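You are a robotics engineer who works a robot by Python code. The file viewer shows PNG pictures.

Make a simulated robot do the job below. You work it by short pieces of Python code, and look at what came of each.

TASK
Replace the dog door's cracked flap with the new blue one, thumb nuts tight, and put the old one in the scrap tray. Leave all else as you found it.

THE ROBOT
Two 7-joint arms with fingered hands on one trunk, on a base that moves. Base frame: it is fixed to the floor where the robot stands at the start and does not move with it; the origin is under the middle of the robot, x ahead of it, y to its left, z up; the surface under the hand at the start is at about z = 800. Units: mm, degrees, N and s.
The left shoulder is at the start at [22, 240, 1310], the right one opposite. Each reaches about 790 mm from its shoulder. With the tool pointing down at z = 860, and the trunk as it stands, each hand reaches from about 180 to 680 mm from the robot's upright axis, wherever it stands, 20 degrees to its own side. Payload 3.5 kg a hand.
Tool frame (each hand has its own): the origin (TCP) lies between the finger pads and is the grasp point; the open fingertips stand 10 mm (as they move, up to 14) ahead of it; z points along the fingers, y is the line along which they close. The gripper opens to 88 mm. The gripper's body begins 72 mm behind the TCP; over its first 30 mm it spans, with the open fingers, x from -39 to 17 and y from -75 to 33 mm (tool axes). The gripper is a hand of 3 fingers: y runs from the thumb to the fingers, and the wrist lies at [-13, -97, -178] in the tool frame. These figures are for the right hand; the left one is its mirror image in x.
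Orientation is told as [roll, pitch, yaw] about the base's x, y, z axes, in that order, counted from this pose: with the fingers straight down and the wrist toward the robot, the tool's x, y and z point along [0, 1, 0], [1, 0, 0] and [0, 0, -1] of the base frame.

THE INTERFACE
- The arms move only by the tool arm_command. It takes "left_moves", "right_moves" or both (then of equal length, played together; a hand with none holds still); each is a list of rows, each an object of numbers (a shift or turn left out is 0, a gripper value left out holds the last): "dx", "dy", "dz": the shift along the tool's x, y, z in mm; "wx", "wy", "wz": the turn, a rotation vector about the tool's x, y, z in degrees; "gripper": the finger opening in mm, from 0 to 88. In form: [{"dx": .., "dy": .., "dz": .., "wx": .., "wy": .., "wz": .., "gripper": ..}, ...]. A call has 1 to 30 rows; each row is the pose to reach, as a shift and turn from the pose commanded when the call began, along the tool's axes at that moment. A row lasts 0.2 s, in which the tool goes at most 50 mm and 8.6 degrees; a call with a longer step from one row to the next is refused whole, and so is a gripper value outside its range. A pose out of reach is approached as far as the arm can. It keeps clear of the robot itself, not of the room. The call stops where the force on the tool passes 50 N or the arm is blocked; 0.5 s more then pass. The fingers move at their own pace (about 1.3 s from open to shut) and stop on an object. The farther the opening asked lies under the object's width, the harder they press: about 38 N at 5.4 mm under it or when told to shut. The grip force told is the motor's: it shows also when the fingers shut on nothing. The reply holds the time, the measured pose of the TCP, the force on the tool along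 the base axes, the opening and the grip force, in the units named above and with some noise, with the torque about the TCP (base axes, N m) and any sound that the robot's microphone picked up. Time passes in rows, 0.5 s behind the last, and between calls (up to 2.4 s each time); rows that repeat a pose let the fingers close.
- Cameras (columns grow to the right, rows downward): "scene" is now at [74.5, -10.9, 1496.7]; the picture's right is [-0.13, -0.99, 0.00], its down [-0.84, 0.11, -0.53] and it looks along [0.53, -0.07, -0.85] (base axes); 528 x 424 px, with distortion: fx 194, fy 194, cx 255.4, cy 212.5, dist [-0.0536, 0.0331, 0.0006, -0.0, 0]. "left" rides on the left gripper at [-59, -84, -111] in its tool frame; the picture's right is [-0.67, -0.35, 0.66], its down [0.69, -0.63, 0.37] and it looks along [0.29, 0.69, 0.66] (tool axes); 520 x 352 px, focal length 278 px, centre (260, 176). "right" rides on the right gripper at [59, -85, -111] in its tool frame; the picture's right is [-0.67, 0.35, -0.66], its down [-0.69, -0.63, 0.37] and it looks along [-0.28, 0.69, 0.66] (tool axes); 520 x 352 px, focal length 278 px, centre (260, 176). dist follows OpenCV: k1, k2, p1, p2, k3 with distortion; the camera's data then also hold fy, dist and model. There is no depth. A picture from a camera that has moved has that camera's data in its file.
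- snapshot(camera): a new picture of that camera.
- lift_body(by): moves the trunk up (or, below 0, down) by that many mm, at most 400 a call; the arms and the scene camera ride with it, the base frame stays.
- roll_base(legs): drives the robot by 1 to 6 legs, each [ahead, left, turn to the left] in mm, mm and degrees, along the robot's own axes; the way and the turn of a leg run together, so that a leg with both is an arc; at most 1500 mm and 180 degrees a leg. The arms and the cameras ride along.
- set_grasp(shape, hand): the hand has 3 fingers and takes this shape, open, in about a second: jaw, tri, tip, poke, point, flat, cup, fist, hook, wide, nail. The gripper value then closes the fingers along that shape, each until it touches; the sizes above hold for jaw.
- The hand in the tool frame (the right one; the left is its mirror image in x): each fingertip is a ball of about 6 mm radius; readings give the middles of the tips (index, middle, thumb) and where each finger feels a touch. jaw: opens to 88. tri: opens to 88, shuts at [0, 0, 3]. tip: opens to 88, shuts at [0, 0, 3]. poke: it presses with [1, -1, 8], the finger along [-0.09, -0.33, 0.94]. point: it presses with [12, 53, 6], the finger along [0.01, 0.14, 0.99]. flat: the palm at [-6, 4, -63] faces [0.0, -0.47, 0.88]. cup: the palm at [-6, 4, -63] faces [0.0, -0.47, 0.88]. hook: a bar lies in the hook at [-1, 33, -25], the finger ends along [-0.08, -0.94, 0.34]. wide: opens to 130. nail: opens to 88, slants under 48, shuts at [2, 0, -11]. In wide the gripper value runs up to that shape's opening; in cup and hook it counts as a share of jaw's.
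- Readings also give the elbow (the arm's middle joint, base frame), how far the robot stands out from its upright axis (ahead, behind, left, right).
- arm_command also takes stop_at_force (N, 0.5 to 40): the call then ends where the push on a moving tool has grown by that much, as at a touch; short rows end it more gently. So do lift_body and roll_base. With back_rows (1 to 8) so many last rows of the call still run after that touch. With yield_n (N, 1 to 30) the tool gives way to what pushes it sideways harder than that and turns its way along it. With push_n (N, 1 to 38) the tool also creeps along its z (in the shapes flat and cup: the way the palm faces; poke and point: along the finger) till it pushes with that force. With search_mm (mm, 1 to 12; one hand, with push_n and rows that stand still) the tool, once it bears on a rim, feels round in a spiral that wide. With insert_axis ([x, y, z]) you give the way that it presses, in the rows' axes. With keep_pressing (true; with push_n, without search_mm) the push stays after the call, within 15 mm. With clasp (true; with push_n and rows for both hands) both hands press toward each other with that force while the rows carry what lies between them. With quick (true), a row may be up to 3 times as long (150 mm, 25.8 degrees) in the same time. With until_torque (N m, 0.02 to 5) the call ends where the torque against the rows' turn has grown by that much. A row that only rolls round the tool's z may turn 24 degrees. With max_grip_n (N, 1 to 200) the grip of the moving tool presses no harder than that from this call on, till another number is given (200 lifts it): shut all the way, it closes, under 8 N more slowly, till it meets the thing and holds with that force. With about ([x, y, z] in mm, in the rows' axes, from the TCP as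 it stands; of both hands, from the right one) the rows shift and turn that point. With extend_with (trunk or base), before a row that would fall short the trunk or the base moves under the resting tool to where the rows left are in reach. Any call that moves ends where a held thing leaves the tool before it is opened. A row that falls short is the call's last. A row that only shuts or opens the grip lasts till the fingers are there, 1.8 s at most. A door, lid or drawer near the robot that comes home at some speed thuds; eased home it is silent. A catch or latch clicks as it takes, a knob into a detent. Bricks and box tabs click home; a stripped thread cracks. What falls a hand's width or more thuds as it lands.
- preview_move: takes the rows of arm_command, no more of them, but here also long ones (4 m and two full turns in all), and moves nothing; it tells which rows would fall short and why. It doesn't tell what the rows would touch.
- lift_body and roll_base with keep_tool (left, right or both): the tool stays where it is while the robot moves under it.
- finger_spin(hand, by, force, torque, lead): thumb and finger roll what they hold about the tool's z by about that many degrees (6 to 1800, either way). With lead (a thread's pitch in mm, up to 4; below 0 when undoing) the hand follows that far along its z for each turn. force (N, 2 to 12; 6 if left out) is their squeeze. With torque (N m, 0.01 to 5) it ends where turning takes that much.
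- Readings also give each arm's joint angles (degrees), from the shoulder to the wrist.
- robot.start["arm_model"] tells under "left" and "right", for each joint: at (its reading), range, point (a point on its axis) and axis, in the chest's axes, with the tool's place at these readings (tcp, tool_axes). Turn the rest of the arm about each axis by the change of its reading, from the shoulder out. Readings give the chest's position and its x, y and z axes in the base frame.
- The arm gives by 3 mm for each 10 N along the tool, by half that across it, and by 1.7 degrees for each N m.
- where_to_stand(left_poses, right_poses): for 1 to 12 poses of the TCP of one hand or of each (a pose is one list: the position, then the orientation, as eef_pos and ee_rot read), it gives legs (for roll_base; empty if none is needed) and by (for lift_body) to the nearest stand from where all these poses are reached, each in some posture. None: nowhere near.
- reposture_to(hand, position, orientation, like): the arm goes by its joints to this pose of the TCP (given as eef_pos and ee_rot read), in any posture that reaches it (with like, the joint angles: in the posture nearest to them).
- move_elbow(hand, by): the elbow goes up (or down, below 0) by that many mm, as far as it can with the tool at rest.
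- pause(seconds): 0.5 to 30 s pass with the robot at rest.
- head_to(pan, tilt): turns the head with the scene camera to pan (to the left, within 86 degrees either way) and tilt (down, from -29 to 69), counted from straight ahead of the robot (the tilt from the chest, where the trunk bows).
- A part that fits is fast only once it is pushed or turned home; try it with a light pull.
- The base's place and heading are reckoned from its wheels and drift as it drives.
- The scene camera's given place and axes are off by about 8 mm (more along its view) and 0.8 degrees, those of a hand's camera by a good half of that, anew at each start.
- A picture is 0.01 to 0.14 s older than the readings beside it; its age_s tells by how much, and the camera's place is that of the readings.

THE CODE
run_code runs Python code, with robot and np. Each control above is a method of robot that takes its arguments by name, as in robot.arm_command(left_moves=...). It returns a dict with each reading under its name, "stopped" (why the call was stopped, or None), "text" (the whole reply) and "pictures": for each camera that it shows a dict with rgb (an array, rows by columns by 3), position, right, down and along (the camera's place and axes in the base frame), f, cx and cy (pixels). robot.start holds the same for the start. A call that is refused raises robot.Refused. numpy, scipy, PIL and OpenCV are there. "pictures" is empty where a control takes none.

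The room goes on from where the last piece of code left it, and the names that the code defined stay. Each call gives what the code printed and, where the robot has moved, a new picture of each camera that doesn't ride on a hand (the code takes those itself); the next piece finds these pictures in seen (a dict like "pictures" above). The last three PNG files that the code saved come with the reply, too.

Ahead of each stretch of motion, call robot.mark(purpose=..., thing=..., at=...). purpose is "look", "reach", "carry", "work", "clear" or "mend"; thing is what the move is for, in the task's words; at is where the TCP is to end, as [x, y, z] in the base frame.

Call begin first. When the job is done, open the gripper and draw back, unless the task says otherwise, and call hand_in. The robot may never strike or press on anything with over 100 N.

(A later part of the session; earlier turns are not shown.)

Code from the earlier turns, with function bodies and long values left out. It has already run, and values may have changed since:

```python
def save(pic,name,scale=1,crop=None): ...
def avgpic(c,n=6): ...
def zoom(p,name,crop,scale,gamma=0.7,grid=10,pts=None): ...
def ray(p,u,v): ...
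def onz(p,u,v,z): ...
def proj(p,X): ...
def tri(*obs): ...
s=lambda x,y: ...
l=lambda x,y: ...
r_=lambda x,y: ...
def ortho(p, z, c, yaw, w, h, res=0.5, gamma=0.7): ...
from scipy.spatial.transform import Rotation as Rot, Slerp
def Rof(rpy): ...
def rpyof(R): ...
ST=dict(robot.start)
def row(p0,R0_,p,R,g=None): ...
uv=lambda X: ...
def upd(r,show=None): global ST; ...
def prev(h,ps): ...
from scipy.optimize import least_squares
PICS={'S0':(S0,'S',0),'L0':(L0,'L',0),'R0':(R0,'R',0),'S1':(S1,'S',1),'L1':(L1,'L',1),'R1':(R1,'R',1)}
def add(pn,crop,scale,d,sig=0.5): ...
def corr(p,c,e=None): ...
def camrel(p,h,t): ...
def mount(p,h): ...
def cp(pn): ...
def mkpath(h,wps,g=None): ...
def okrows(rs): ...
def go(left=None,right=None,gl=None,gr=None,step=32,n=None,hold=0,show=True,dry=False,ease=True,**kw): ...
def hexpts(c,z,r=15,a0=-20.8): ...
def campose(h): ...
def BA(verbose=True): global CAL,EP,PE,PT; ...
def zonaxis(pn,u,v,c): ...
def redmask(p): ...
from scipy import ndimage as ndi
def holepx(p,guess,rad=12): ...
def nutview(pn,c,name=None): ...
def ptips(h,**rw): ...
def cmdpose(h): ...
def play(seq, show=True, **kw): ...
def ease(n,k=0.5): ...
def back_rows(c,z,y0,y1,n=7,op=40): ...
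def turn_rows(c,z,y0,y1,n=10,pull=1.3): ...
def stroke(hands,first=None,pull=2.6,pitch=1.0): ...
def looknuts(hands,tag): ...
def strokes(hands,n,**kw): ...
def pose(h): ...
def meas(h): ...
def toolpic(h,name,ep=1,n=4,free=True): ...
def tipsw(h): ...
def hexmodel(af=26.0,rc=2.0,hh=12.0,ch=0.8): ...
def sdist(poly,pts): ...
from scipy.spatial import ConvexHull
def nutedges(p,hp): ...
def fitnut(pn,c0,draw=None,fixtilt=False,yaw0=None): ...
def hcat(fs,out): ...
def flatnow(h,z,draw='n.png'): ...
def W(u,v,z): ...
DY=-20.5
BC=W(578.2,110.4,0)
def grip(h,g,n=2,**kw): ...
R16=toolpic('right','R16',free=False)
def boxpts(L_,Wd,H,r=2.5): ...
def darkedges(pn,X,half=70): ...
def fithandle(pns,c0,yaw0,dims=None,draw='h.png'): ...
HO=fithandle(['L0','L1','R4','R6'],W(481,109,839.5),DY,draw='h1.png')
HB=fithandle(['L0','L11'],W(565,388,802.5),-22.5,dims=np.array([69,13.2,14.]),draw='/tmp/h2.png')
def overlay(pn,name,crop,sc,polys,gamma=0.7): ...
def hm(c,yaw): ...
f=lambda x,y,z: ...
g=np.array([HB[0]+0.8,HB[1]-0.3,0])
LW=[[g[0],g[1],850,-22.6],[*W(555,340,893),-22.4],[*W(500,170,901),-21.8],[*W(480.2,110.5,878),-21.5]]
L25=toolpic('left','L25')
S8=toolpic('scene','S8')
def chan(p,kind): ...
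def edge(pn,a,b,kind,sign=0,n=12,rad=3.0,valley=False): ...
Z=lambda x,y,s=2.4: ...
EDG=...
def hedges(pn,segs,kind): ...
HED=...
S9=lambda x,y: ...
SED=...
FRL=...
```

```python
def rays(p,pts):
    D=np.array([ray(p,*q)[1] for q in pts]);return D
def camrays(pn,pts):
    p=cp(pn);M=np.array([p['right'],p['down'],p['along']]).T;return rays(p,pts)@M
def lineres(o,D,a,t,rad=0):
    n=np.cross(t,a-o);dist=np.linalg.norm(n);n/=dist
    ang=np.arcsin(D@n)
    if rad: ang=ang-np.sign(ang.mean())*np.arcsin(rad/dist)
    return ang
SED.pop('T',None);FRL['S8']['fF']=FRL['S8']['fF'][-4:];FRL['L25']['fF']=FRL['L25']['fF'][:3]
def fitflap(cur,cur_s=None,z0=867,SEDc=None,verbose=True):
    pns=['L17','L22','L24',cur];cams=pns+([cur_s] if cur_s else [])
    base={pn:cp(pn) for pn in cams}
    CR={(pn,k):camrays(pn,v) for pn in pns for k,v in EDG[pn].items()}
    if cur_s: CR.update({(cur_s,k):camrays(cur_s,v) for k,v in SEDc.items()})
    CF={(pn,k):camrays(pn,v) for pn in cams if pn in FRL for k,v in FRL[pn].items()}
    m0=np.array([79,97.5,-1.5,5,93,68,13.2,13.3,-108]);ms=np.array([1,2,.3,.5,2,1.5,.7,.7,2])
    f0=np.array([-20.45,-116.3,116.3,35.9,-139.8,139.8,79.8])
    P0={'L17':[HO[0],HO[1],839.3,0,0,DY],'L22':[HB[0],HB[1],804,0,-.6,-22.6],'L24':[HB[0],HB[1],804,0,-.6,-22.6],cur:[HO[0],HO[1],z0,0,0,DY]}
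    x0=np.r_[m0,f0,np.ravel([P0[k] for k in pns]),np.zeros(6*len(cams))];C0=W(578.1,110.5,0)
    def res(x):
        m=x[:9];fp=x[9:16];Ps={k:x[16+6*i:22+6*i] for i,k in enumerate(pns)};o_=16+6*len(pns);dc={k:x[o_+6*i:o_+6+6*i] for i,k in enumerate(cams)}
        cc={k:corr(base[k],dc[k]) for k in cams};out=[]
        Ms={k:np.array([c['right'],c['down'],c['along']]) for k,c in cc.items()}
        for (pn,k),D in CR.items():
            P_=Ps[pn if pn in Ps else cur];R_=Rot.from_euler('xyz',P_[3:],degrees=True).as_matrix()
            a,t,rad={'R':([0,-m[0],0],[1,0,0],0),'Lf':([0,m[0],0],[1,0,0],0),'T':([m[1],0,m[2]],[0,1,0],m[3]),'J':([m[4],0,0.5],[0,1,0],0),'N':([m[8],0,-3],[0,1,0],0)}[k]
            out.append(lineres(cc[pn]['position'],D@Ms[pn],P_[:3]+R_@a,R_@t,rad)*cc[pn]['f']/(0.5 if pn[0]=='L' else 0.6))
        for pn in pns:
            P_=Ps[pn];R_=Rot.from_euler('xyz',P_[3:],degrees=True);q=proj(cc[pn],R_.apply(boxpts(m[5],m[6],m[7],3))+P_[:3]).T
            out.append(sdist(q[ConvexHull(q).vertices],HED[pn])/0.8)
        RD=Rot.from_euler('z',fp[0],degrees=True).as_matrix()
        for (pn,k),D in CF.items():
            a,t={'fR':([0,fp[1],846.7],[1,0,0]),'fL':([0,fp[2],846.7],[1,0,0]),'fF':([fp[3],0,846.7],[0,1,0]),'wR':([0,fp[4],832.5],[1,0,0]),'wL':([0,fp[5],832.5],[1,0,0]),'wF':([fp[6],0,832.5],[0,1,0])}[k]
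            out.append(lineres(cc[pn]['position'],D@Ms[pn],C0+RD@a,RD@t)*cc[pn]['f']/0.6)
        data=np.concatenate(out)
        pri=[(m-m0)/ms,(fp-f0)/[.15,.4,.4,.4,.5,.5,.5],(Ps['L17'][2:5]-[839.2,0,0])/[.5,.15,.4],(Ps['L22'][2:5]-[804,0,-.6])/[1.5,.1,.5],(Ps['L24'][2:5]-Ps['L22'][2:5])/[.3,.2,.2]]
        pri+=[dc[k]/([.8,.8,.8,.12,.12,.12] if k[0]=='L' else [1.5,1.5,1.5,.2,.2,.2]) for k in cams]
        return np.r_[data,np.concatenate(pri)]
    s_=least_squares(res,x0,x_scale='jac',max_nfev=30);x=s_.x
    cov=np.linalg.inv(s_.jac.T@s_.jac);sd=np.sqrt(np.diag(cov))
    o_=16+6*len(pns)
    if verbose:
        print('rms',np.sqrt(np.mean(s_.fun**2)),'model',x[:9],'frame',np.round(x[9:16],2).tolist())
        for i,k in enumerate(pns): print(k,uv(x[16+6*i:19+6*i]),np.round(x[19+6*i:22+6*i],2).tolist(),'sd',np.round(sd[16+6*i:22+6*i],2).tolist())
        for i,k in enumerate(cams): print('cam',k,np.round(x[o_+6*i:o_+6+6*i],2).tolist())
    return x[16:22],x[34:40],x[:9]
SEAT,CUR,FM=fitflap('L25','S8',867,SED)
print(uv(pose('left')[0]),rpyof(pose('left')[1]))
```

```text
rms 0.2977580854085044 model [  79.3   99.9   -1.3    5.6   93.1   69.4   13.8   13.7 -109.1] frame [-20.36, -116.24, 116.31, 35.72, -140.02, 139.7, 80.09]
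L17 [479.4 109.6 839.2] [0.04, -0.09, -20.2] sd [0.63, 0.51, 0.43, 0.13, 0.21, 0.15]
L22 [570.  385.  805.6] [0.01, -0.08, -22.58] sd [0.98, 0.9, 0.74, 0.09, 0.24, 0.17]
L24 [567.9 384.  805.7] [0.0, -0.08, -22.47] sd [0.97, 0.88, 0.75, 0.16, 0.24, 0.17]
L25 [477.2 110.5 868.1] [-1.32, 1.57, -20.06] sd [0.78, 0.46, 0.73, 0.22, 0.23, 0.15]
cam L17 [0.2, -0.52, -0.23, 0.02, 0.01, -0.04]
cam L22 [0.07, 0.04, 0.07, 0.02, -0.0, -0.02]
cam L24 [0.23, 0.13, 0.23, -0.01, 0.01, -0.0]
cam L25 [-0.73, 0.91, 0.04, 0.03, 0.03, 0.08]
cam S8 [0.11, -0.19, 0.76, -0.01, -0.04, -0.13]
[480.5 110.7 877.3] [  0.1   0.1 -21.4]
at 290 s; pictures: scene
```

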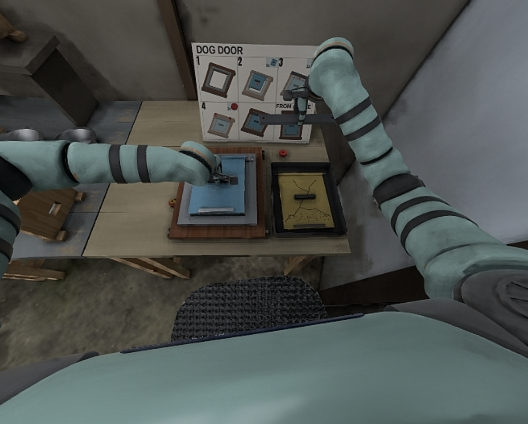

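```python
def handfor(h,cur,tgt):
    p,R_=pose(h);Rc=Rot.from_euler('xyz',cur[3:],degrees=True).as_matrix();Rt=Rot.from_euler('xyz',tgt[3:],degrees=True).as_matrix()
    dR=Rt@Rc.T;return np.r_[np.array(tgt[:3])+dR@(p-cur[:3]),rpyof(dR@R_)]
TG=np.r_[W(479.4,109.7,853.5),0,0,-20.35]
H1=handfor('left',CUR,TG);print(H1)
r=go(left=[list(H1)],n=4)
L26=toolpic('left','L26');S10=toolpic('scene','S10')
zoom(L26,'l2.png',(260,10,400,110),9,grid=10)
def retrace(pn,src):
    EDG[pn]={k:edge(pn,v[0],v[-1],'lum' if k=='J' else 'blue',valley=(k=='J')) for k,v in EDG[src].items()}
    v=HED[src];HED[pn]=np.vstack([edge(pn,v[a],v[b],'lum',n=b-a+1,rad=2.5) for a,b in [(0,3),(4,6),(7,11)]])
def frameedges(pn,segs,rad=3.0):
    C0=W(578.1,110.5,0);RD=Rot.from_euler('z',-20.36,degrees=True);FRL[pn]={}
    for k,(a,b) in segs.items():
        z=846.7 if k[0]=='f' else 832.5;c={'fR':-116.2,'fL':116.3,'fF':35.7,'wR':-140,'wL':139.7,'wF':80.1}[k]
        P_=[C0+RD.apply([t,c,z] if k[1] in 'RL' else [c,t,z]) for t in (a,b)]
        FRL[pn][k]=edge(pn,proj(cp(pn),P_[0]),proj(cp(pn),P_[1]),'red',rad=rad)
retrace('L26','L25');frameedges('L26',{'fR':(-15,-118),'wR':(-20,-95),'wF':(-110,30)})
zoom(L26,'l.png',(170,0,520,352),3,grid=20,pts=np.vstack(list(FRL['L26'].values())+list(EDG['L26'].values())+[HED['L26']]))
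SEAT,CUR,FM=fitflap('L26',None,853.5)
zoom(S10,'s.png',(160,135,290,245),9,grid=10)
```

```text
[489.9 -68.8 862.8   1.4  -1.5 -21.8]
time_s: 291.4 | left_eef_pos: [489.1, -68.4, 863.1] | left_ee_rot: [1.3, -1.3, -21.6] | left_ft_force: [0.6, 0.4, -2.0] | left_wrist_torque: [-0.02, 0.02, 0.01] | left_opening: 5.4 | left_gripper_force: 34.0 | left_shape: jaw | left_fingertips: [[-4.5, 6.1, 2.9], [8.0, 7.4, 3.1], [-1.2, -12.0, 2.3]] | left_touch: [[-5.1, 4.8, 3.1], [8.0, 4.3, 3.0], [-0.1, -9.2, 2.3]] | left joints allow a turn about the tool's z of: [50.0, -50.0] | stops so far: 2
rms 0.2673873521291932 model [  79.2   99.9   -1.3    5.5   92.9   69.3   13.8   13.6 -108. ] frame [-20.45, -116.18, 116.3, 35.81, -139.97, 139.8, 79.86]
L17 [479.5 109.6 839.3] [0.04, -0.13, -20.22] sd [0.65, 0.54, 0.45, 0.13, 0.21, 0.15]
L22 [569.9 384.9 805.8] [0.01, -0.12, -22.57] sd [1.0, 0.9, 0.78, 0.09, 0.24, 0.17]
L24 [567.8 383.9 805.8] [-0.0, -0.12, -22.47] sd [0.99, 0.88, 0.79, 0.16, 0.24, 0.17]
L26 [479.5 108.5 853.2] [-0.02, 0.2, -19.95] sd [0.85, 0.52, 0.75, 0.22, 0.24, 0.16]
cam L17 [0.1, -0.44, -0.06, 0.03, 0.02, -0.02]
cam L22 [0.1, 0.05, 0.09, 0.02, -0.0, -0.02]
cam L24 [0.23, 0.13, 0.23, -0.01, 0.01, 0.0]
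cam L26 [-0.22, 0.23, 0.1, 0.0, -0.01, -0.0]
at 291 s; pictures: scene, l2.png, l.png, s.png
```

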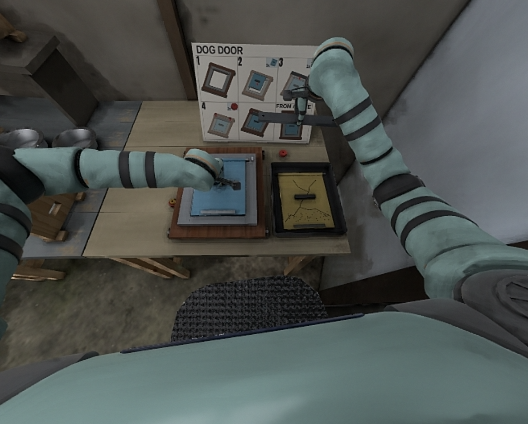

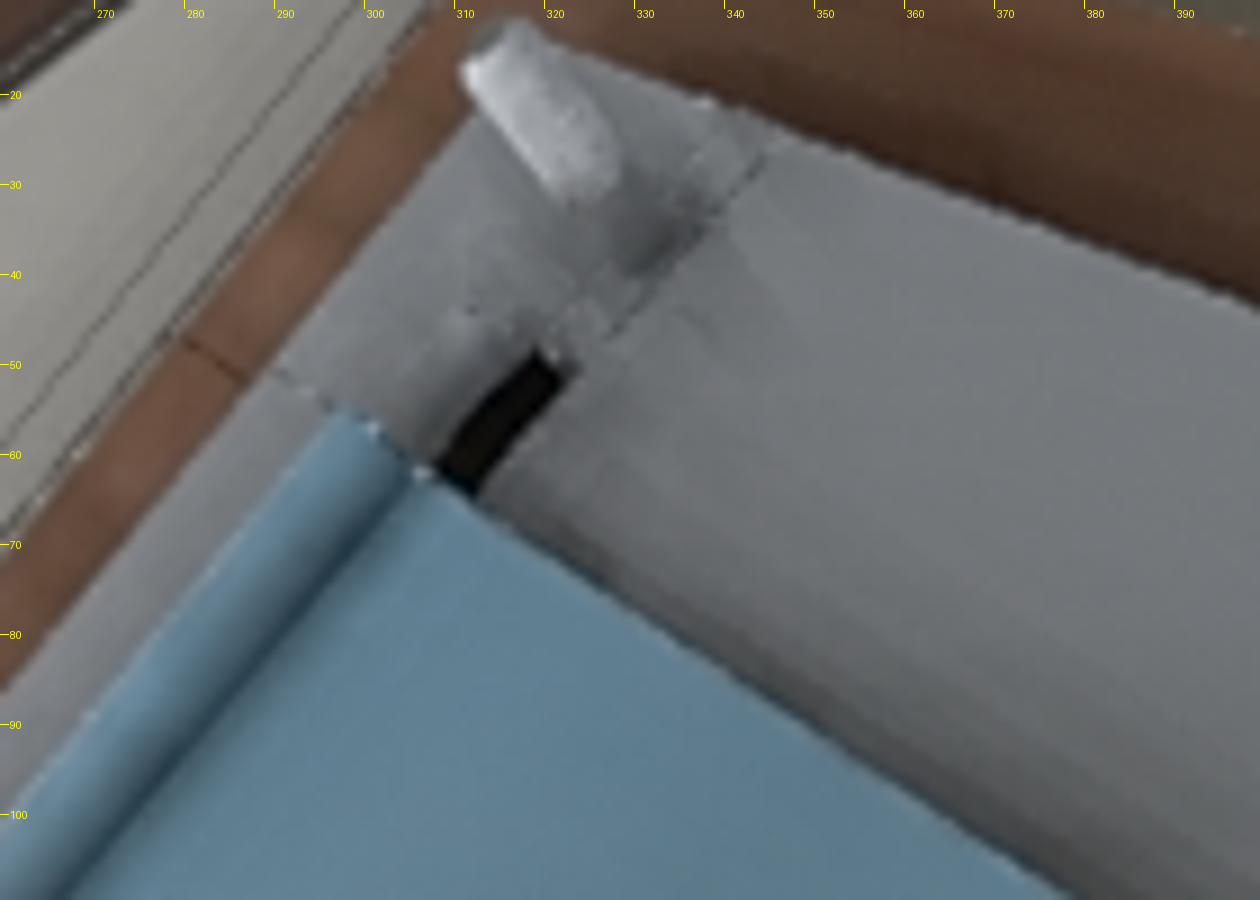

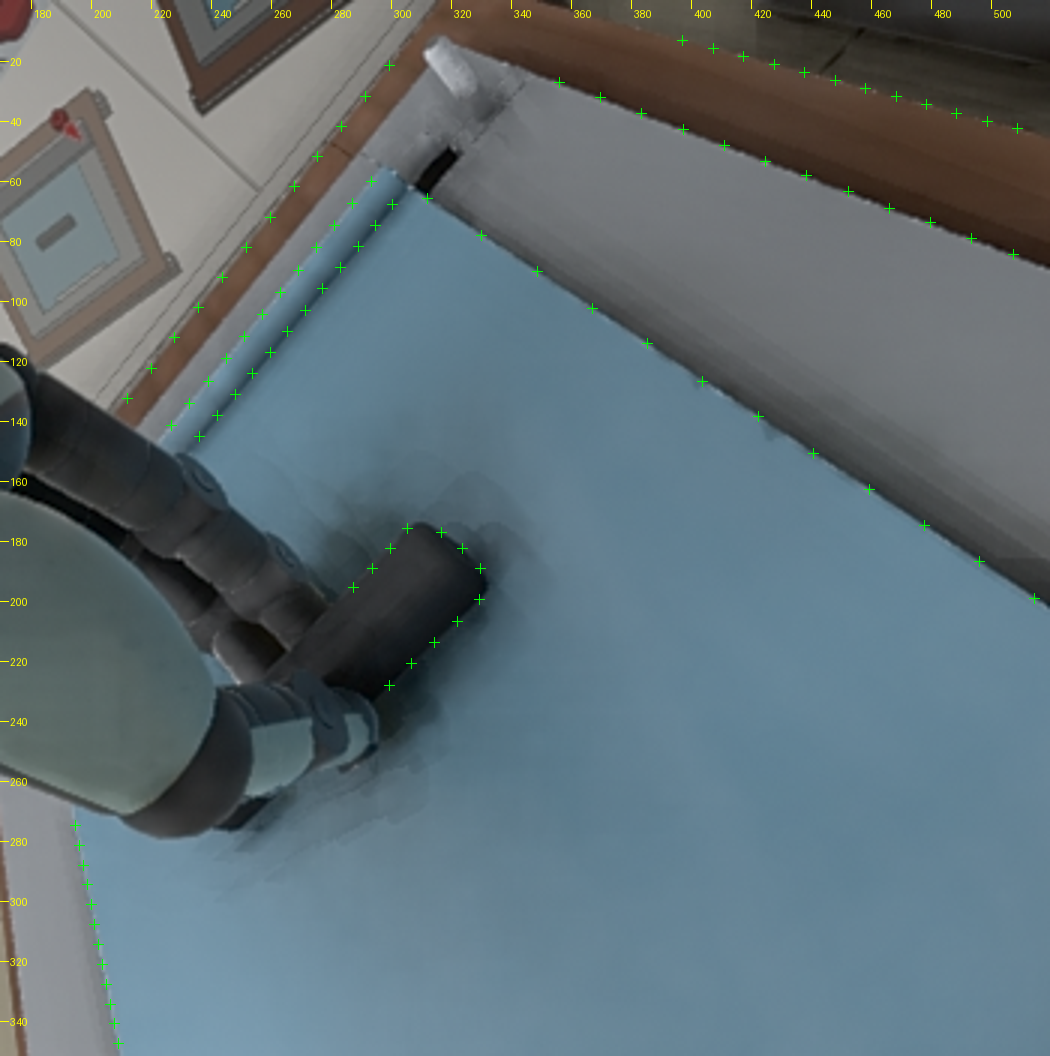

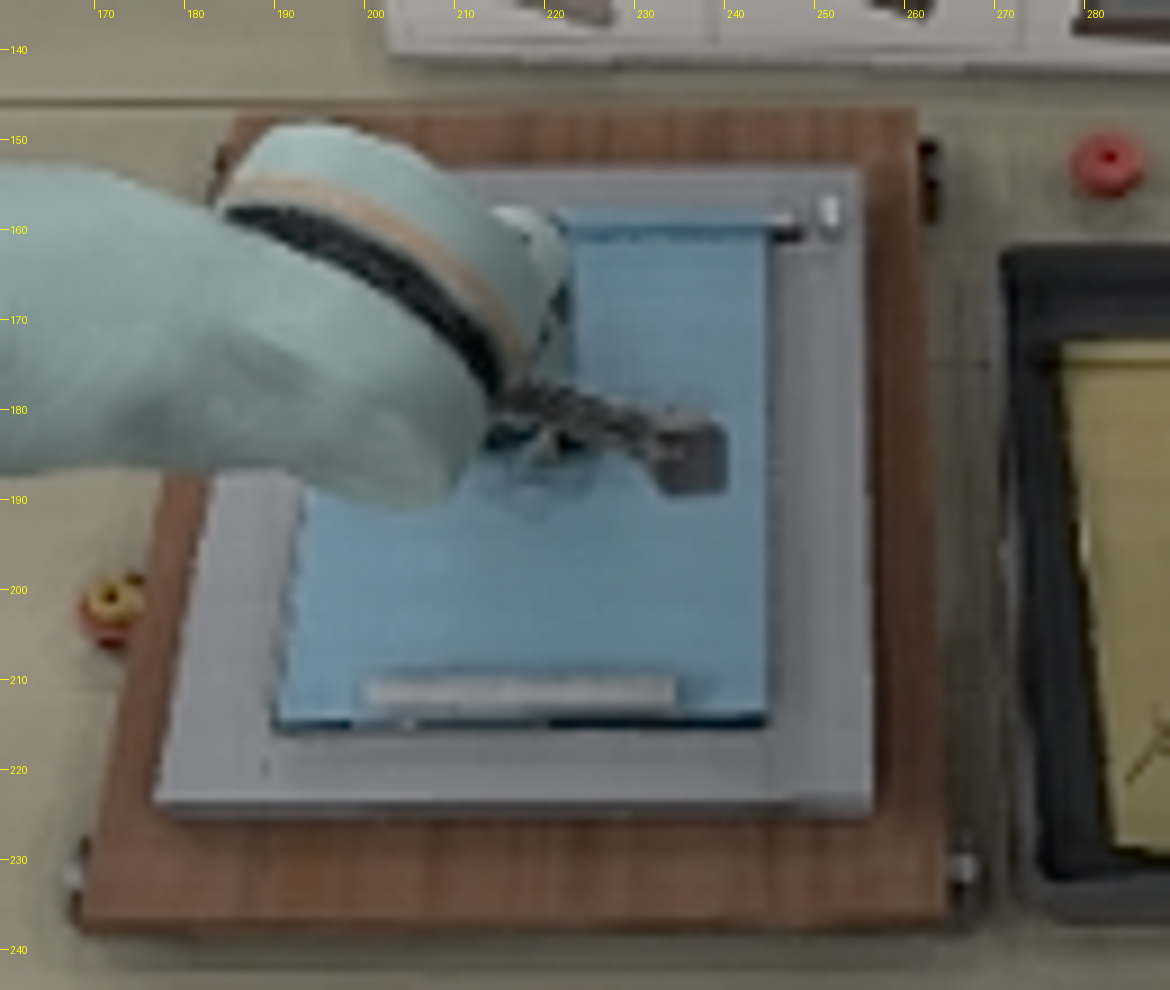

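```python
H1=handfor('left',CUR,np.r_[W(479.5,109.7,853.2),0,0,-20.28]);print(H1)
rows=[(H1[:3]-[0,0,d],H1[3:],None) for d in [0.5,1.5,3,4.5,6,7.5,9,10.5,12,13.5,15,16.5]]
r=play({'left':rows},stop_at_force=4)
print(pose('left')[0])
L27=toolpic('left','L27',free=False);S11=toolpic('scene','S11')
zoom(L27,'l.png',(170,0,520,352),3,grid=20)
zoom(S11,'s.png',(160,135,290,245),9,grid=10)
```

```text
[490.  -67.8 863.    1.5  -1.7 -22.1]
STOPPED: stopped in row 9 (left hand): the force on the tool changed by as much as was asked; the commanded pose now lies on the row's line, as far along as the tool got
time_s: 293.8 | left_eef_pos: [489.5, -68.2, 855.7] | left_ee_rot: [1.4, -1.7, -22.2] | left_ft_force: [-0.8, 0.6, -0.7] | left_wrist_torque: [0.0, 0.0, -0.04] | left_opening: 5.2 | left_gripper_force: 34.1 | left_shape: jaw | left_fingertips: [[-3.3, 7.2, 3.3], [11.2, 6.9, 2.2], [-0.3, -13.4, 1.9]] | left_touch: [[-4.9, 5.0, 2.8], [10.4, 3.6, 2.8], [0.2, -8.8, 1.5]] | left joints allow a turn about the tool's z of: [50.0, -50.0] | stops so far: 2 | stopped in row 9 (left hand): the force on the tool changed by as much as was asked; the commanded pose now lies on the row's line, as far along as the tool got
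[489.8 -67.8 855. ]
at 294 s; pictures: scene, l.png, s.png
```

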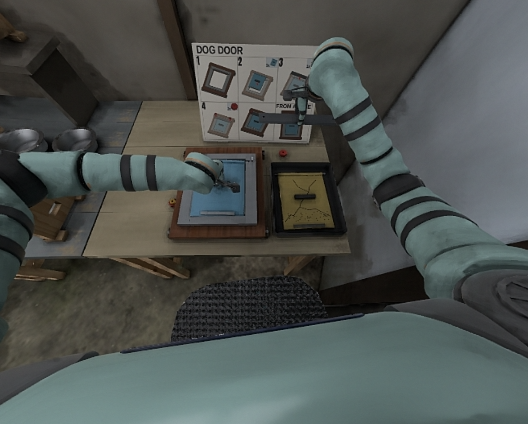

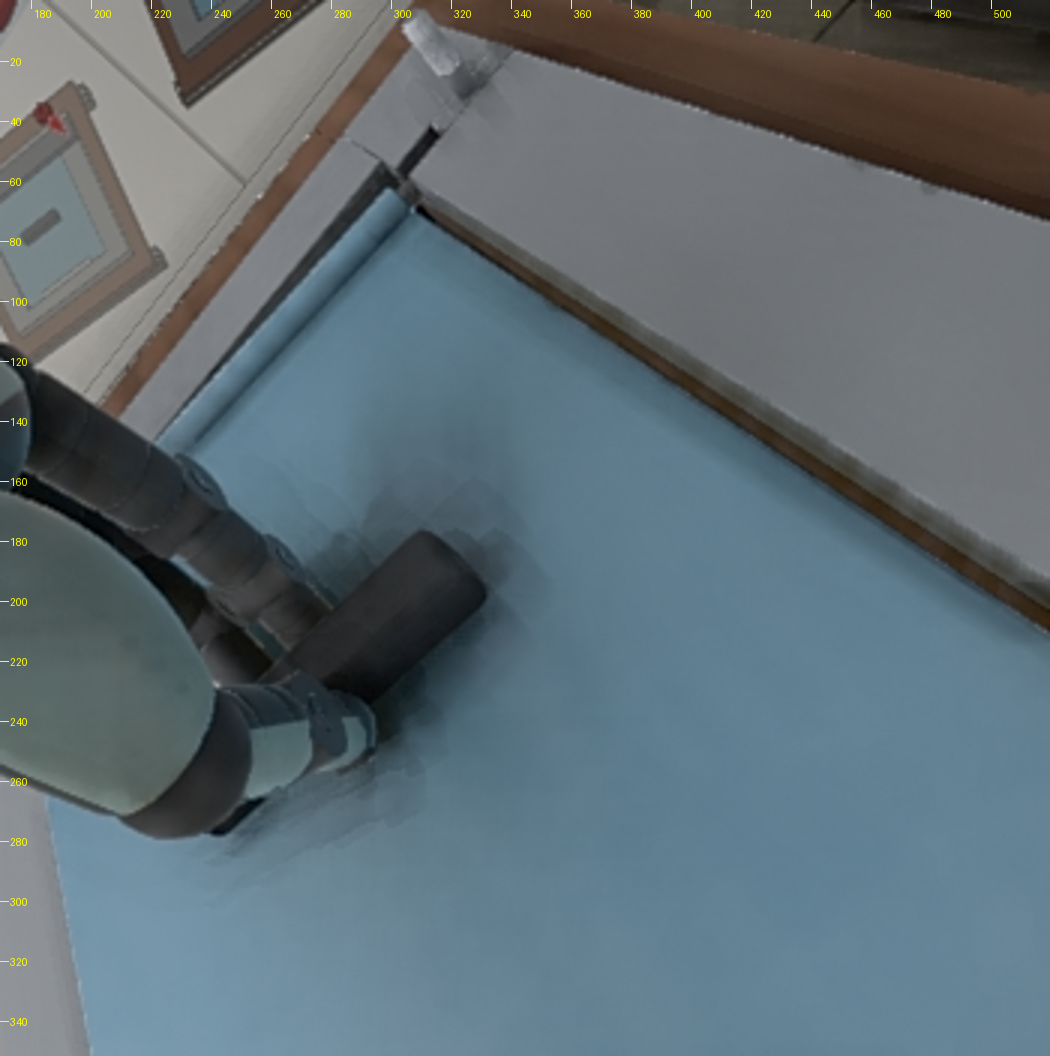

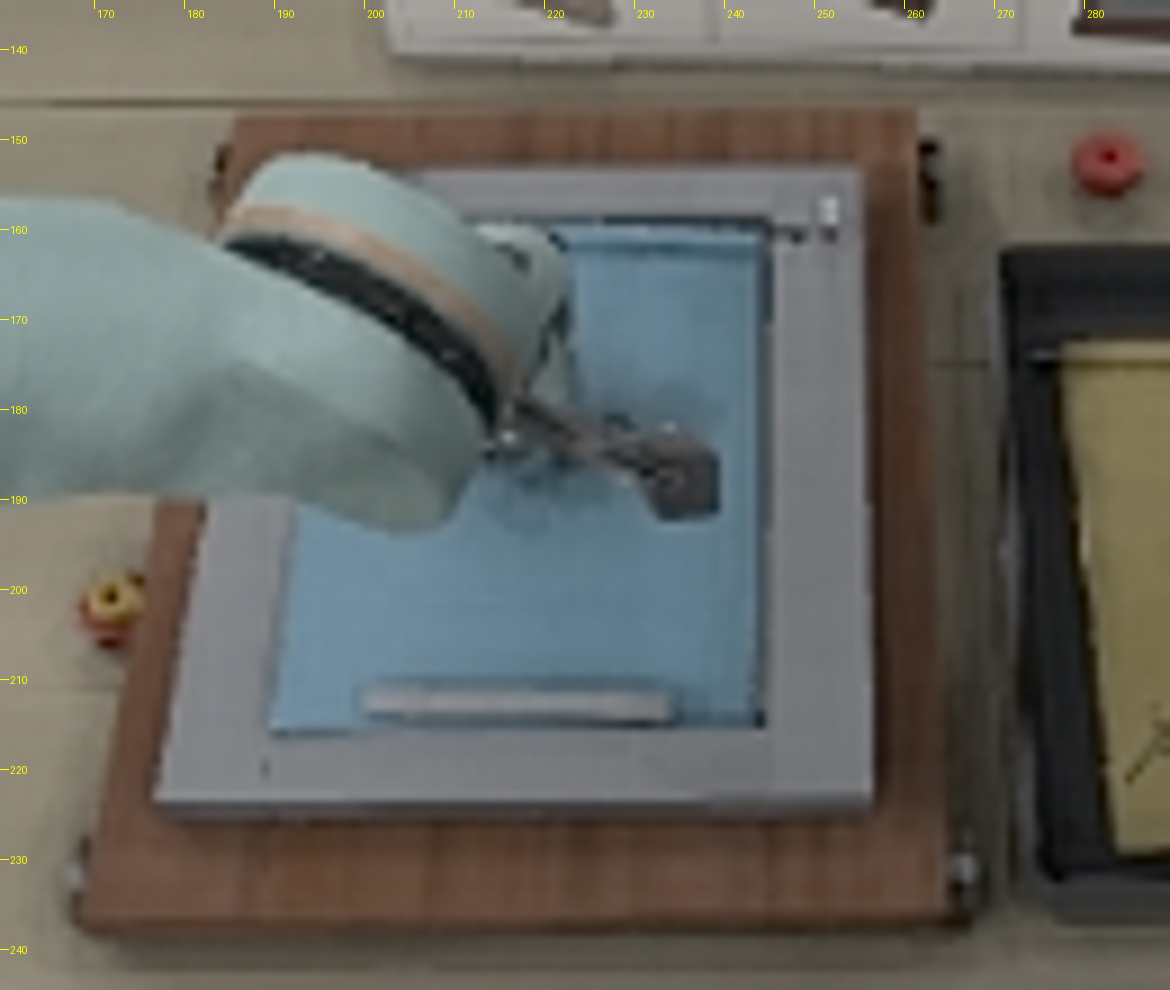

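```python
Y=lambda x,y:np.array([170+x/3-.5,y/3-.5])
EDG['L27']={'R':edge('L27',Y(430,220),Y(1035,622),'blue'),'Lf':edge('L27',Y(49,815),Y(88,1040),'blue'),'T':edge('L27',Y(380,200),Y(170,428),'blue'),'J':edge('L27',Y(392,228),Y(205,434),'lum',valley=True)}
v=[Y(*q) for q in [(352,590),(407,540),(445,536),(480,578),(478,603),(388,688)]]
HED['L27']=np.vstack([edge('L27',v[0],v[1],'lum',n=4,rad=2.5),edge('L27',v[2],v[3],'lum',n=3,rad=2.5),edge('L27',v[4],v[5],'lum',n=5,rad=2.5)])
frameedges('L27',{'fR':(-15,-115),'wR':(-45,-90),'wF':(-100,30),'fF':(-90,10)})
zoom(L27,'l.png',(170,0,520,352),3,grid=20,pts=np.vstack(list(FRL['L27'].values())+list(EDG['L27'].values())+[HED['L27']]))
SEAT,CUR,FM=fitflap('L27',None,845)
Rc=Rot.from_euler('xyz',CUR[3:],degrees=True)
for nm,q in {'NL':(-108,79.2,-3),'FL':(92,79.2,-3),'NR':(-108,-79.2,-3),'FR':(92,-79.2,-3),'pinL':(99.9,88,-1.3),'pinR':(99.9,-88,-1.3)}.items(): print(nm,uv(CUR[:3]+Rc.apply(q)),'seat',uv(SEAT[:3]+Rot.from_euler('xyz',SEAT[3:],degrees=True).apply(q)))
```

```text
rms 0.25632006530663803 model [  79.2   99.8   -1.3    5.5   92.9   69.3   13.8   13.7 -108. ] frame [-20.43, -116.1, 116.3, 35.87, -139.94, 139.8, 79.87]
L17 [479.4 109.7 839.3] [0.04, -0.14, -20.21] sd [0.64, 0.54, 0.45, 0.13, 0.21, 0.15]
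L22 [569.9 384.9 805.7] [0.01, -0.14, -22.57] sd [1.0, 0.9, 0.78, 0.09, 0.24, 0.17]
L24 [567.8 383.9 805.8] [0.0, -0.14, -22.46] sd [0.99, 0.88, 0.79, 0.16, 0.24, 0.17]
L27 [479.3 111.5 845.8] [3.96, -0.11, -19.86] sd [0.85, 0.54, 0.72, 0.23, 0.25, 0.16]
cam L17 [0.03, -0.41, -0.07, 0.03, 0.02, -0.02]
cam L22 [0.09, 0.05, 0.09, 0.02, 0.0, -0.02]
cam L24 [0.23, 0.13, 0.23, -0.01, 0.01, -0.0]
cam L27 [0.43, 0.23, 0.01, 0.01, 0.05, 0.0]
NL [370.  189.  848.1] seat [370.6 187.8 836.1]
FL [569.9 192.3 848.5] seat [570.6 189.8 836.6]
NR [372.6  31.  837.1] seat [372.3  29.4 836. ]
FR [572.5  34.3 837.5] seat [572.3  31.4 836.5]
pinL [577.7 201.  850.8] seat [578.4 198.7 838.3]
pinR [580.6  25.5 838.6] seat [580.2  22.7 838.2]
at 294 s; pictures: l.png
```

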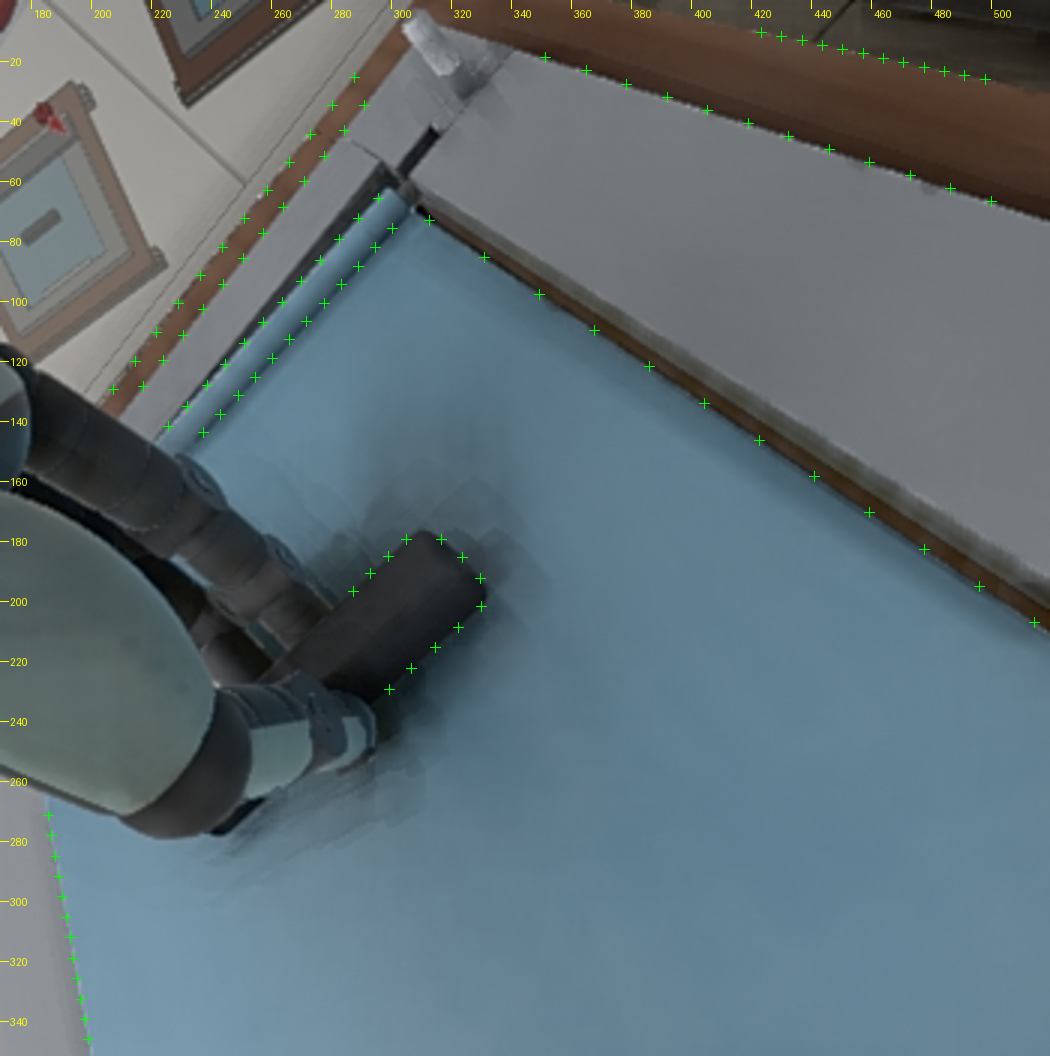

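```python
robot.mark(purpose='carry',thing='new blue flap',at=[float(HO[0]),float(HO[1]),849])
A=np.r_[W(479.6,109.3,846.0),3.9,-0.1,-20.4];Bq=np.r_[W(479.6,109.3,839.3),0,-0.1,-20.4]
rows=[]
for q in [(CUR+A)/2,A,A]+[A+(Bq-A)*t for t in (0.2,0.4,0.6,0.8,1)]+[Bq-[0,0,d,0,0,0] for d in (1.2,2.4,3.6)]:
    h_=handfor('left',CUR,q);rows.append((h_[:3],h_[3:],None))
r=play({'left':rows},stop_at_force=5)
print(pose('left')[0])
L28=toolpic('left','L28',free=False);S12=toolpic('scene','S12')
zoom(L28,'l.png',(170,0,520,352),3,grid=20)
zoom(S12,'s.png',(160,135,290,245),9,grid=10)
```

```text
STOPPED: stopped in row 11 (left hand): the force on the tool changed by as much as was asked; the commanded pose now lies on the row's line, as far along as the tool got
time_s: 296.4 | left_eef_pos: [489.5, -68.2, 849.1] | left_ee_rot: [-2.2, -1.8, -22.6] | left_ft_force: [0.3, 0.1, -1.2] | left_wrist_torque: [-0.01, -0.07, -0.02] | left_opening: 5.0 | left_gripper_force: 34.3 | left_shape: jaw | left_fingertips: [[-3.3, 7.2, 3.3], [11.2, 6.9, 2.2], [-0.3, -13.4, 1.9]] | left_touch: [[-4.7, 5.3, 3.4], [10.9, 3.6, 4.0], [0.1, -9.1, 2.7]] | left joints allow a turn about the tool's z of: [50.0, -50.0] | stops so far: 2 | stopped in row 11 (left hand): the force on the tool changed by as much as was asked; the commanded pose now lies on the row's line, as far along as the tool got
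[489.7 -69.2 848.6]
at 296 s; pictures: scene, l.png, s.png
```

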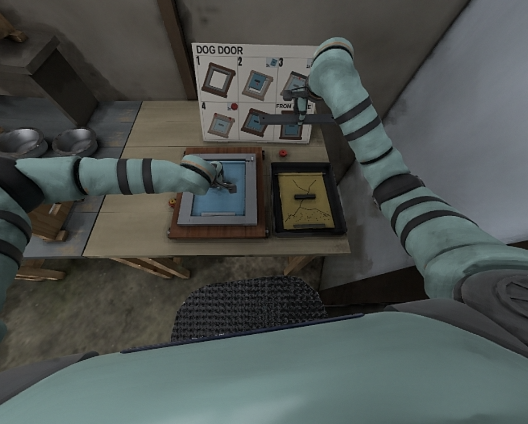

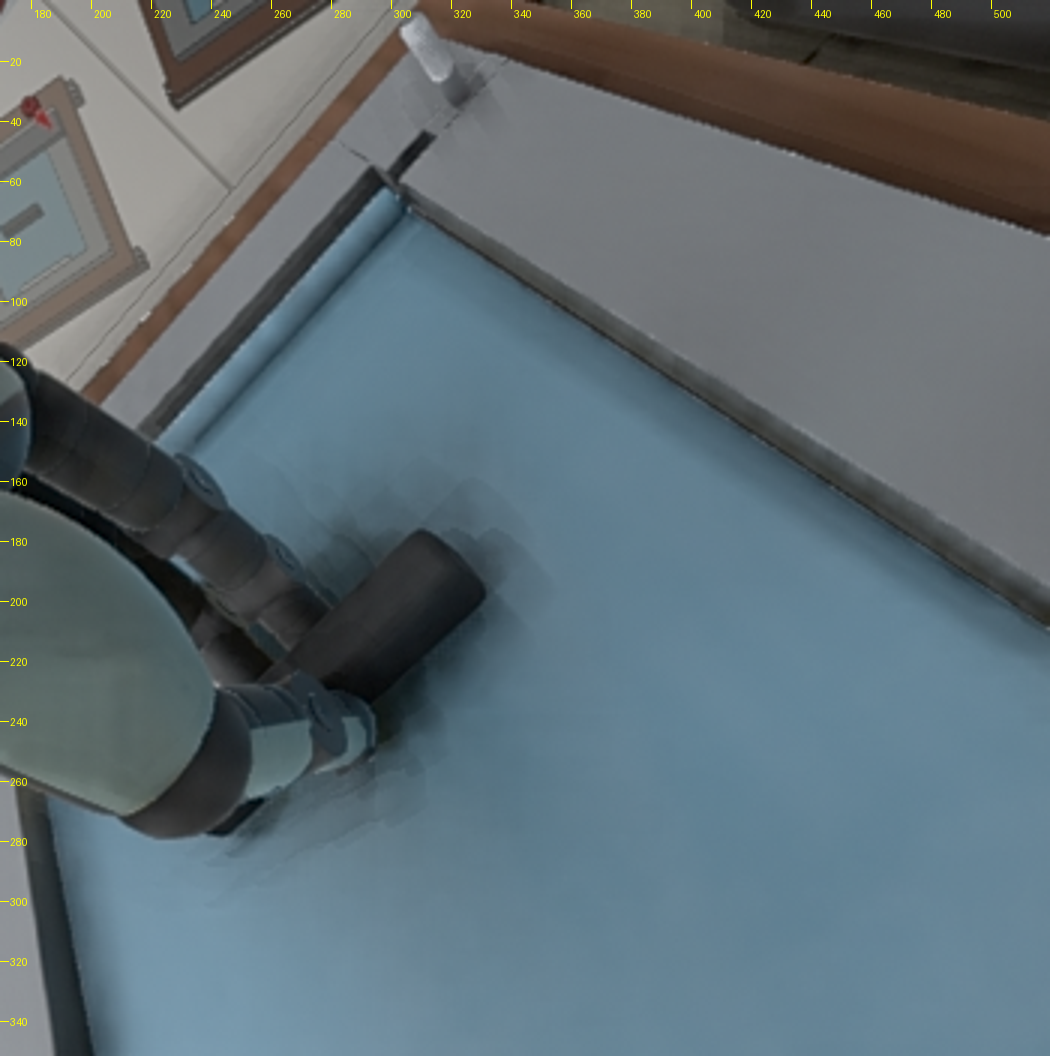

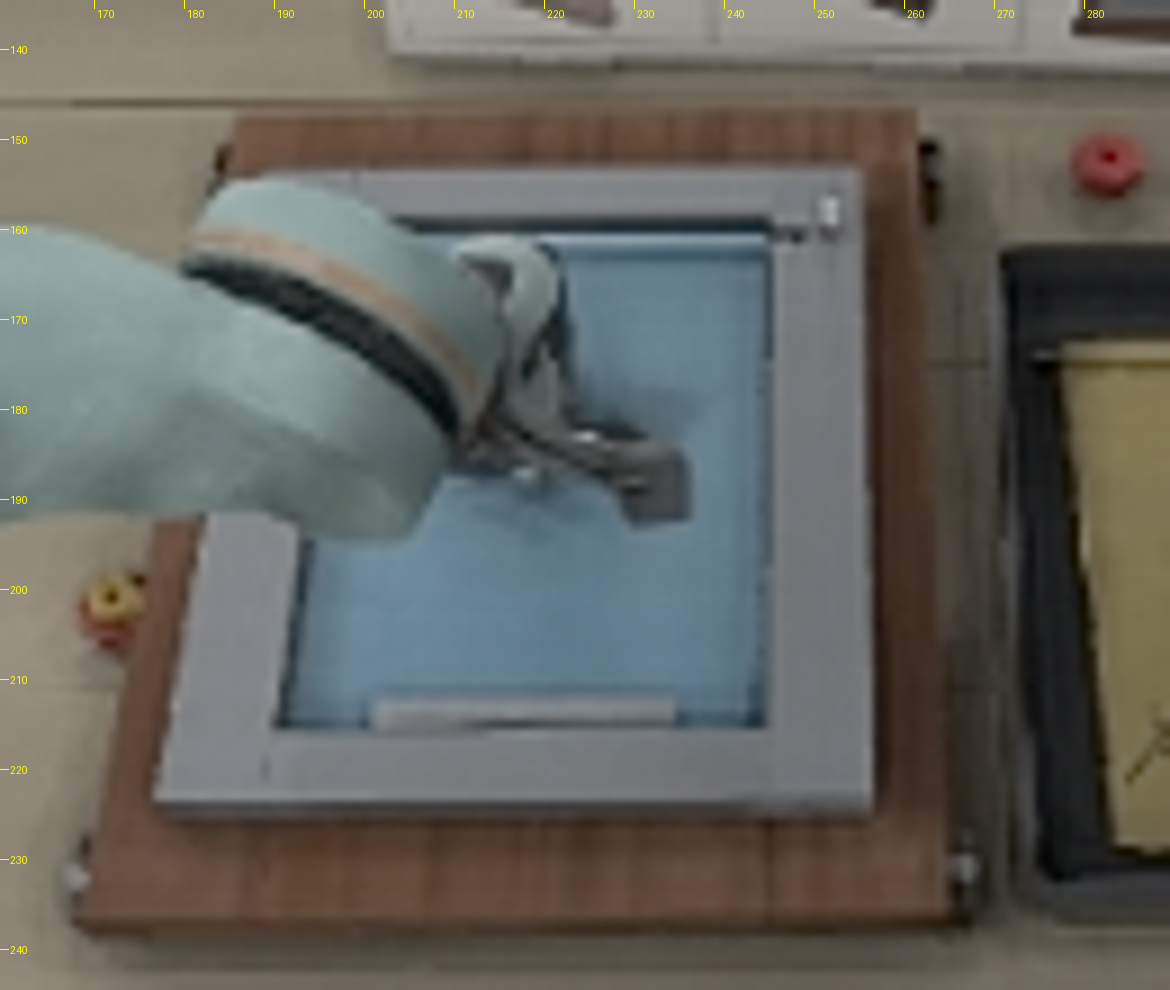

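```python
LWAIT=W(440,320,905)
robot.mark(purpose='clear',thing='new blue flap',at=[float(x) for x in LWAIT])
r=grip('left',40,n=1)
p=pose('left')[0]
r=go(left=[[p[0],p[1],880,-23],[*W(465,180,905),-27],[*LWAIT,-35]],step=32)
print(uv(np.array(ST['left_elbow'])))
S13=toolpic('scene','S13');zoom(S13,'s.png',(160,135,290,245),9,grid=10)
L29=toolpic('left','L29');zoom(L29,'l.png',(0,0,520,352),2.4,grid=20)
R19=toolpic('right','R19')
go(right=[[*W(600,0,945),DY],[*W(579,105,905),DY],[BC[0],BC[1],888,DY]],dry=True)
```

```text
time_s: 297.9 | left_eef_pos: [489.4, -69.6, 849.2] | left_ee_rot: [-2.2, -1.8, -22.5] | left_ft_force: [-0.7, -0.3, 0.7] | left_mean force: [0.31, -0.31, 0.28] | left_wrist_torque: [0.0, 0.0, -0.02] | left_opening: 40.4 | left_gripper_force: 0.1 | left_shape: jaw | left_fingertips: [[-5.6, 26.4, 2.8], [10.4, 25.5, 2.6], [0.9, -27.7, 2.3]] | left joints allow a turn about the tool's z of: [50.0, -50.0] | stops so far: 2
time_s: 299.9 | left_eef_pos: [525.2, 143.9, 904.9] | left_ee_rot: [-0.1, 0.0, -35.0] | left_ft_force: [0.8, 0.4, 0.4] | left_wrist_torque: [0.01, -0.02, -0.01] | left_opening: 40.4 | left_gripper_force: 0.1 | left_shape: jaw | left_fingertips: [[-5.6, 26.4, 2.8], [8.9, 25.6, 2.5], [0.9, -27.7, 2.3]] | left joints allow a turn about the tool's z of: [10.0, -80.0] | stops so far: 2
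[ 149.2  520.9 1205.4]
9 every row is in reach
right fingertips at the last pose, as now bent (base frame): [[599.0, -103.0, 885.0], [595.0, -117.0, 885.0], [559.0, -92.0, 886.0]]
at 300 s; pictures: scene, s.png, l.png
```

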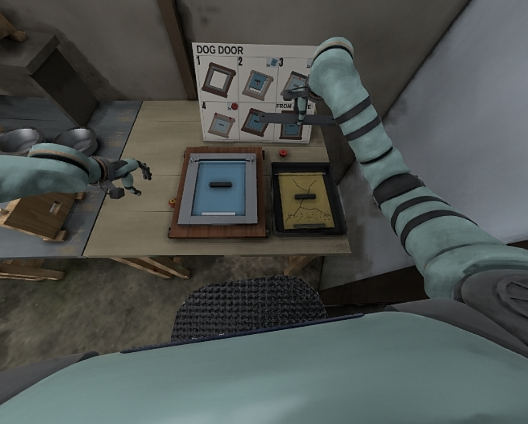

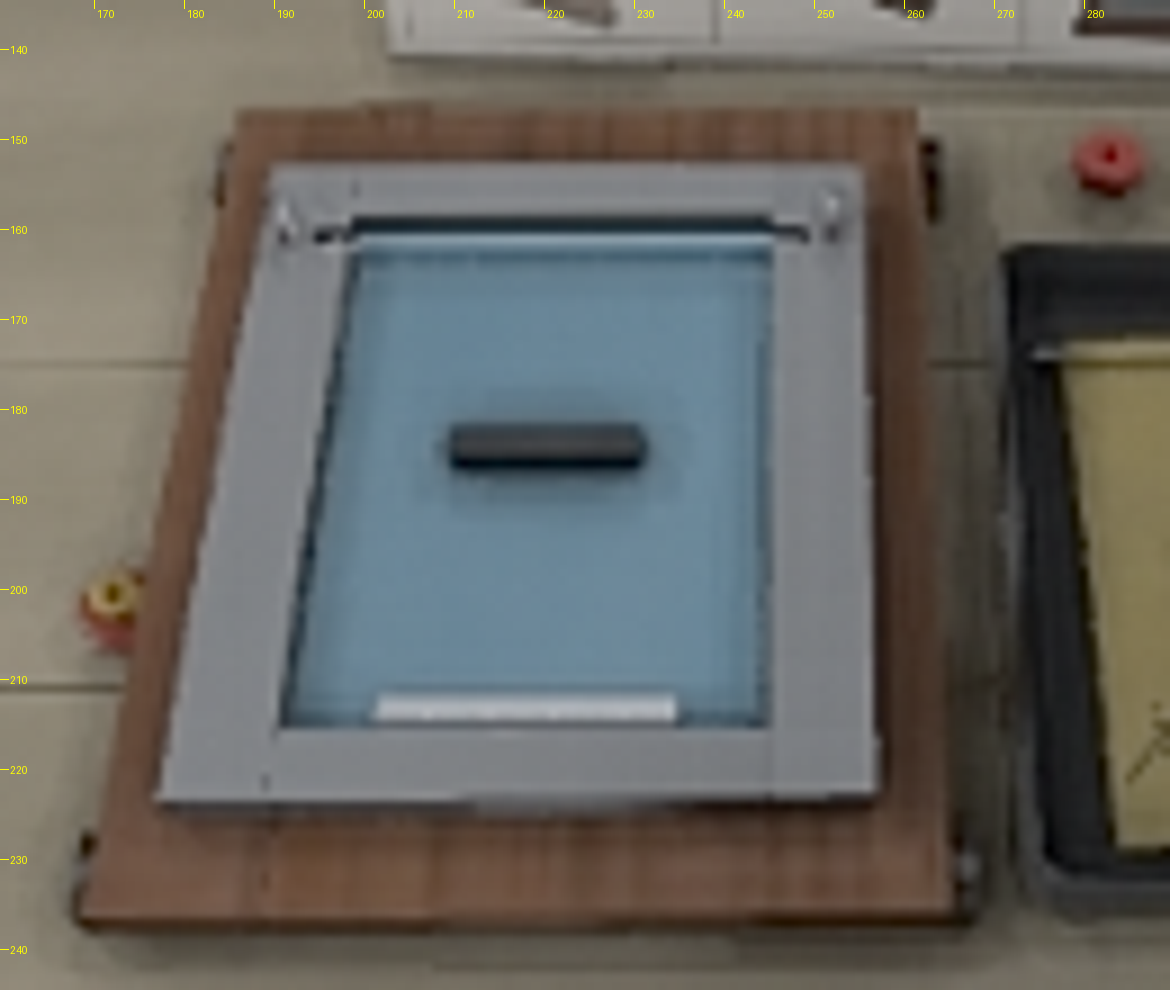

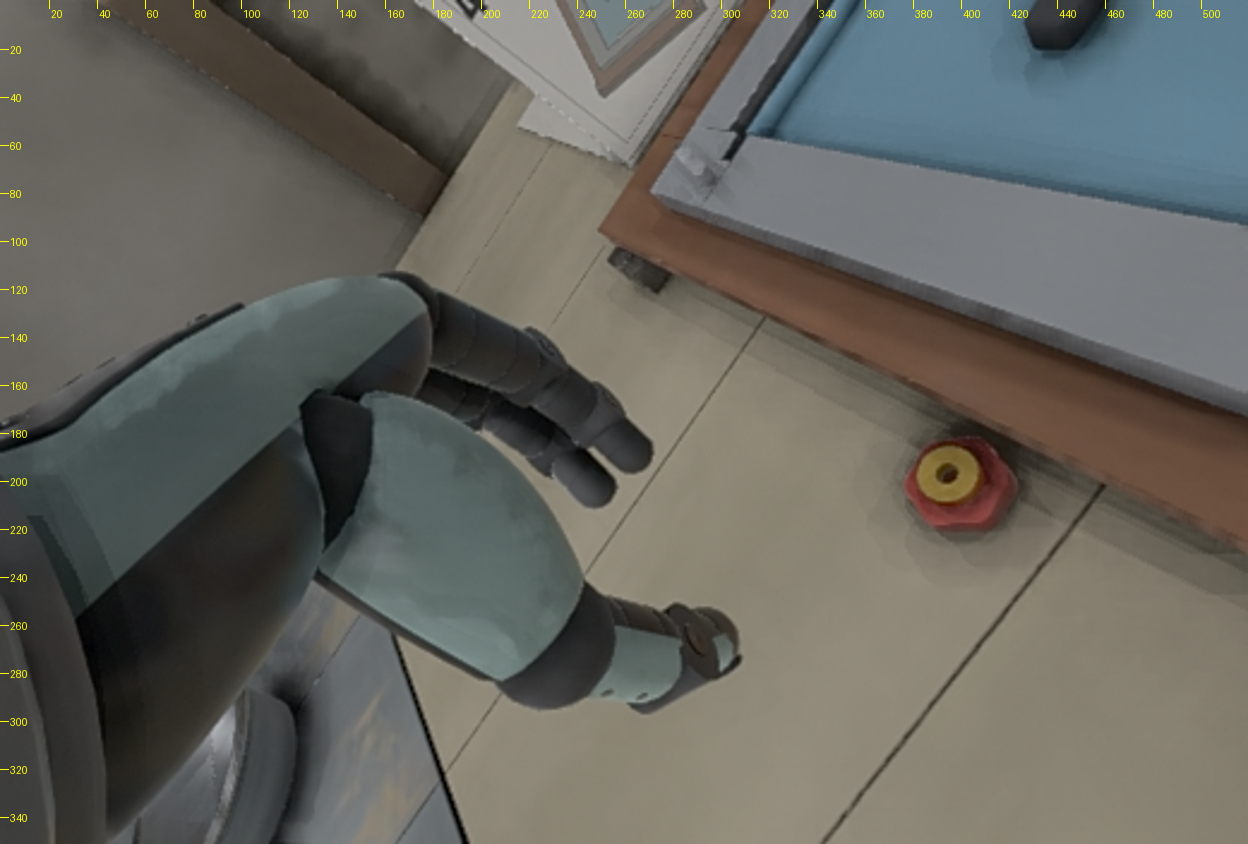

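```python
robot.mark(purpose='carry',thing='clamp bar',at=[float(BC[0]),float(BC[1]),856])
r=go(right=[[*W(600,0,945),DY],[*W(579,105,905),DY],[BC[0],BC[1],886,DY]],step=28)
print(uv(np.array(ST['right_elbow'])))
R20=toolpic('right','R20');L30=toolpic('left','L30');S14=toolpic('scene','S14')
zoom(R20,'r.png',(0,0,420,352),3,grid=20)
zoom(R16,'r16.png',(0,0,420,352),3,grid=20)
zoom(L30,'l.png',(240,0,360,110),9,grid=10)
```

```text
time_s: 302.3 | right_eef_pos: [578.5, -102.4, 886.0] | right_ee_rot: [-0.4, 0.1, -20.4] | right_ft_force: [0.4, 0.0, -1.1] | right_wrist_torque: [0.01, 0.0, 0.01] | right_opening: 24.4 | right_gripper_force: 25.8 | right_shape: jaw | right_fingertips: [[6.2, 18.7, 2.7], [-8.7, 19.7, 3.6], [1.8, -23.1, 2.0]] | right_touch: [[5.4, 17.3, 3.1], [-9.2, 16.2, 2.6], [2.0, -19.1, 2.1]] | right joints allow a turn about the tool's z of: [50.0, -100.0] | stops so far: 2
[ 338.9 -149.7 1030.9]
at 302 s; pictures: scene, r.png, r16.png, l.png
```

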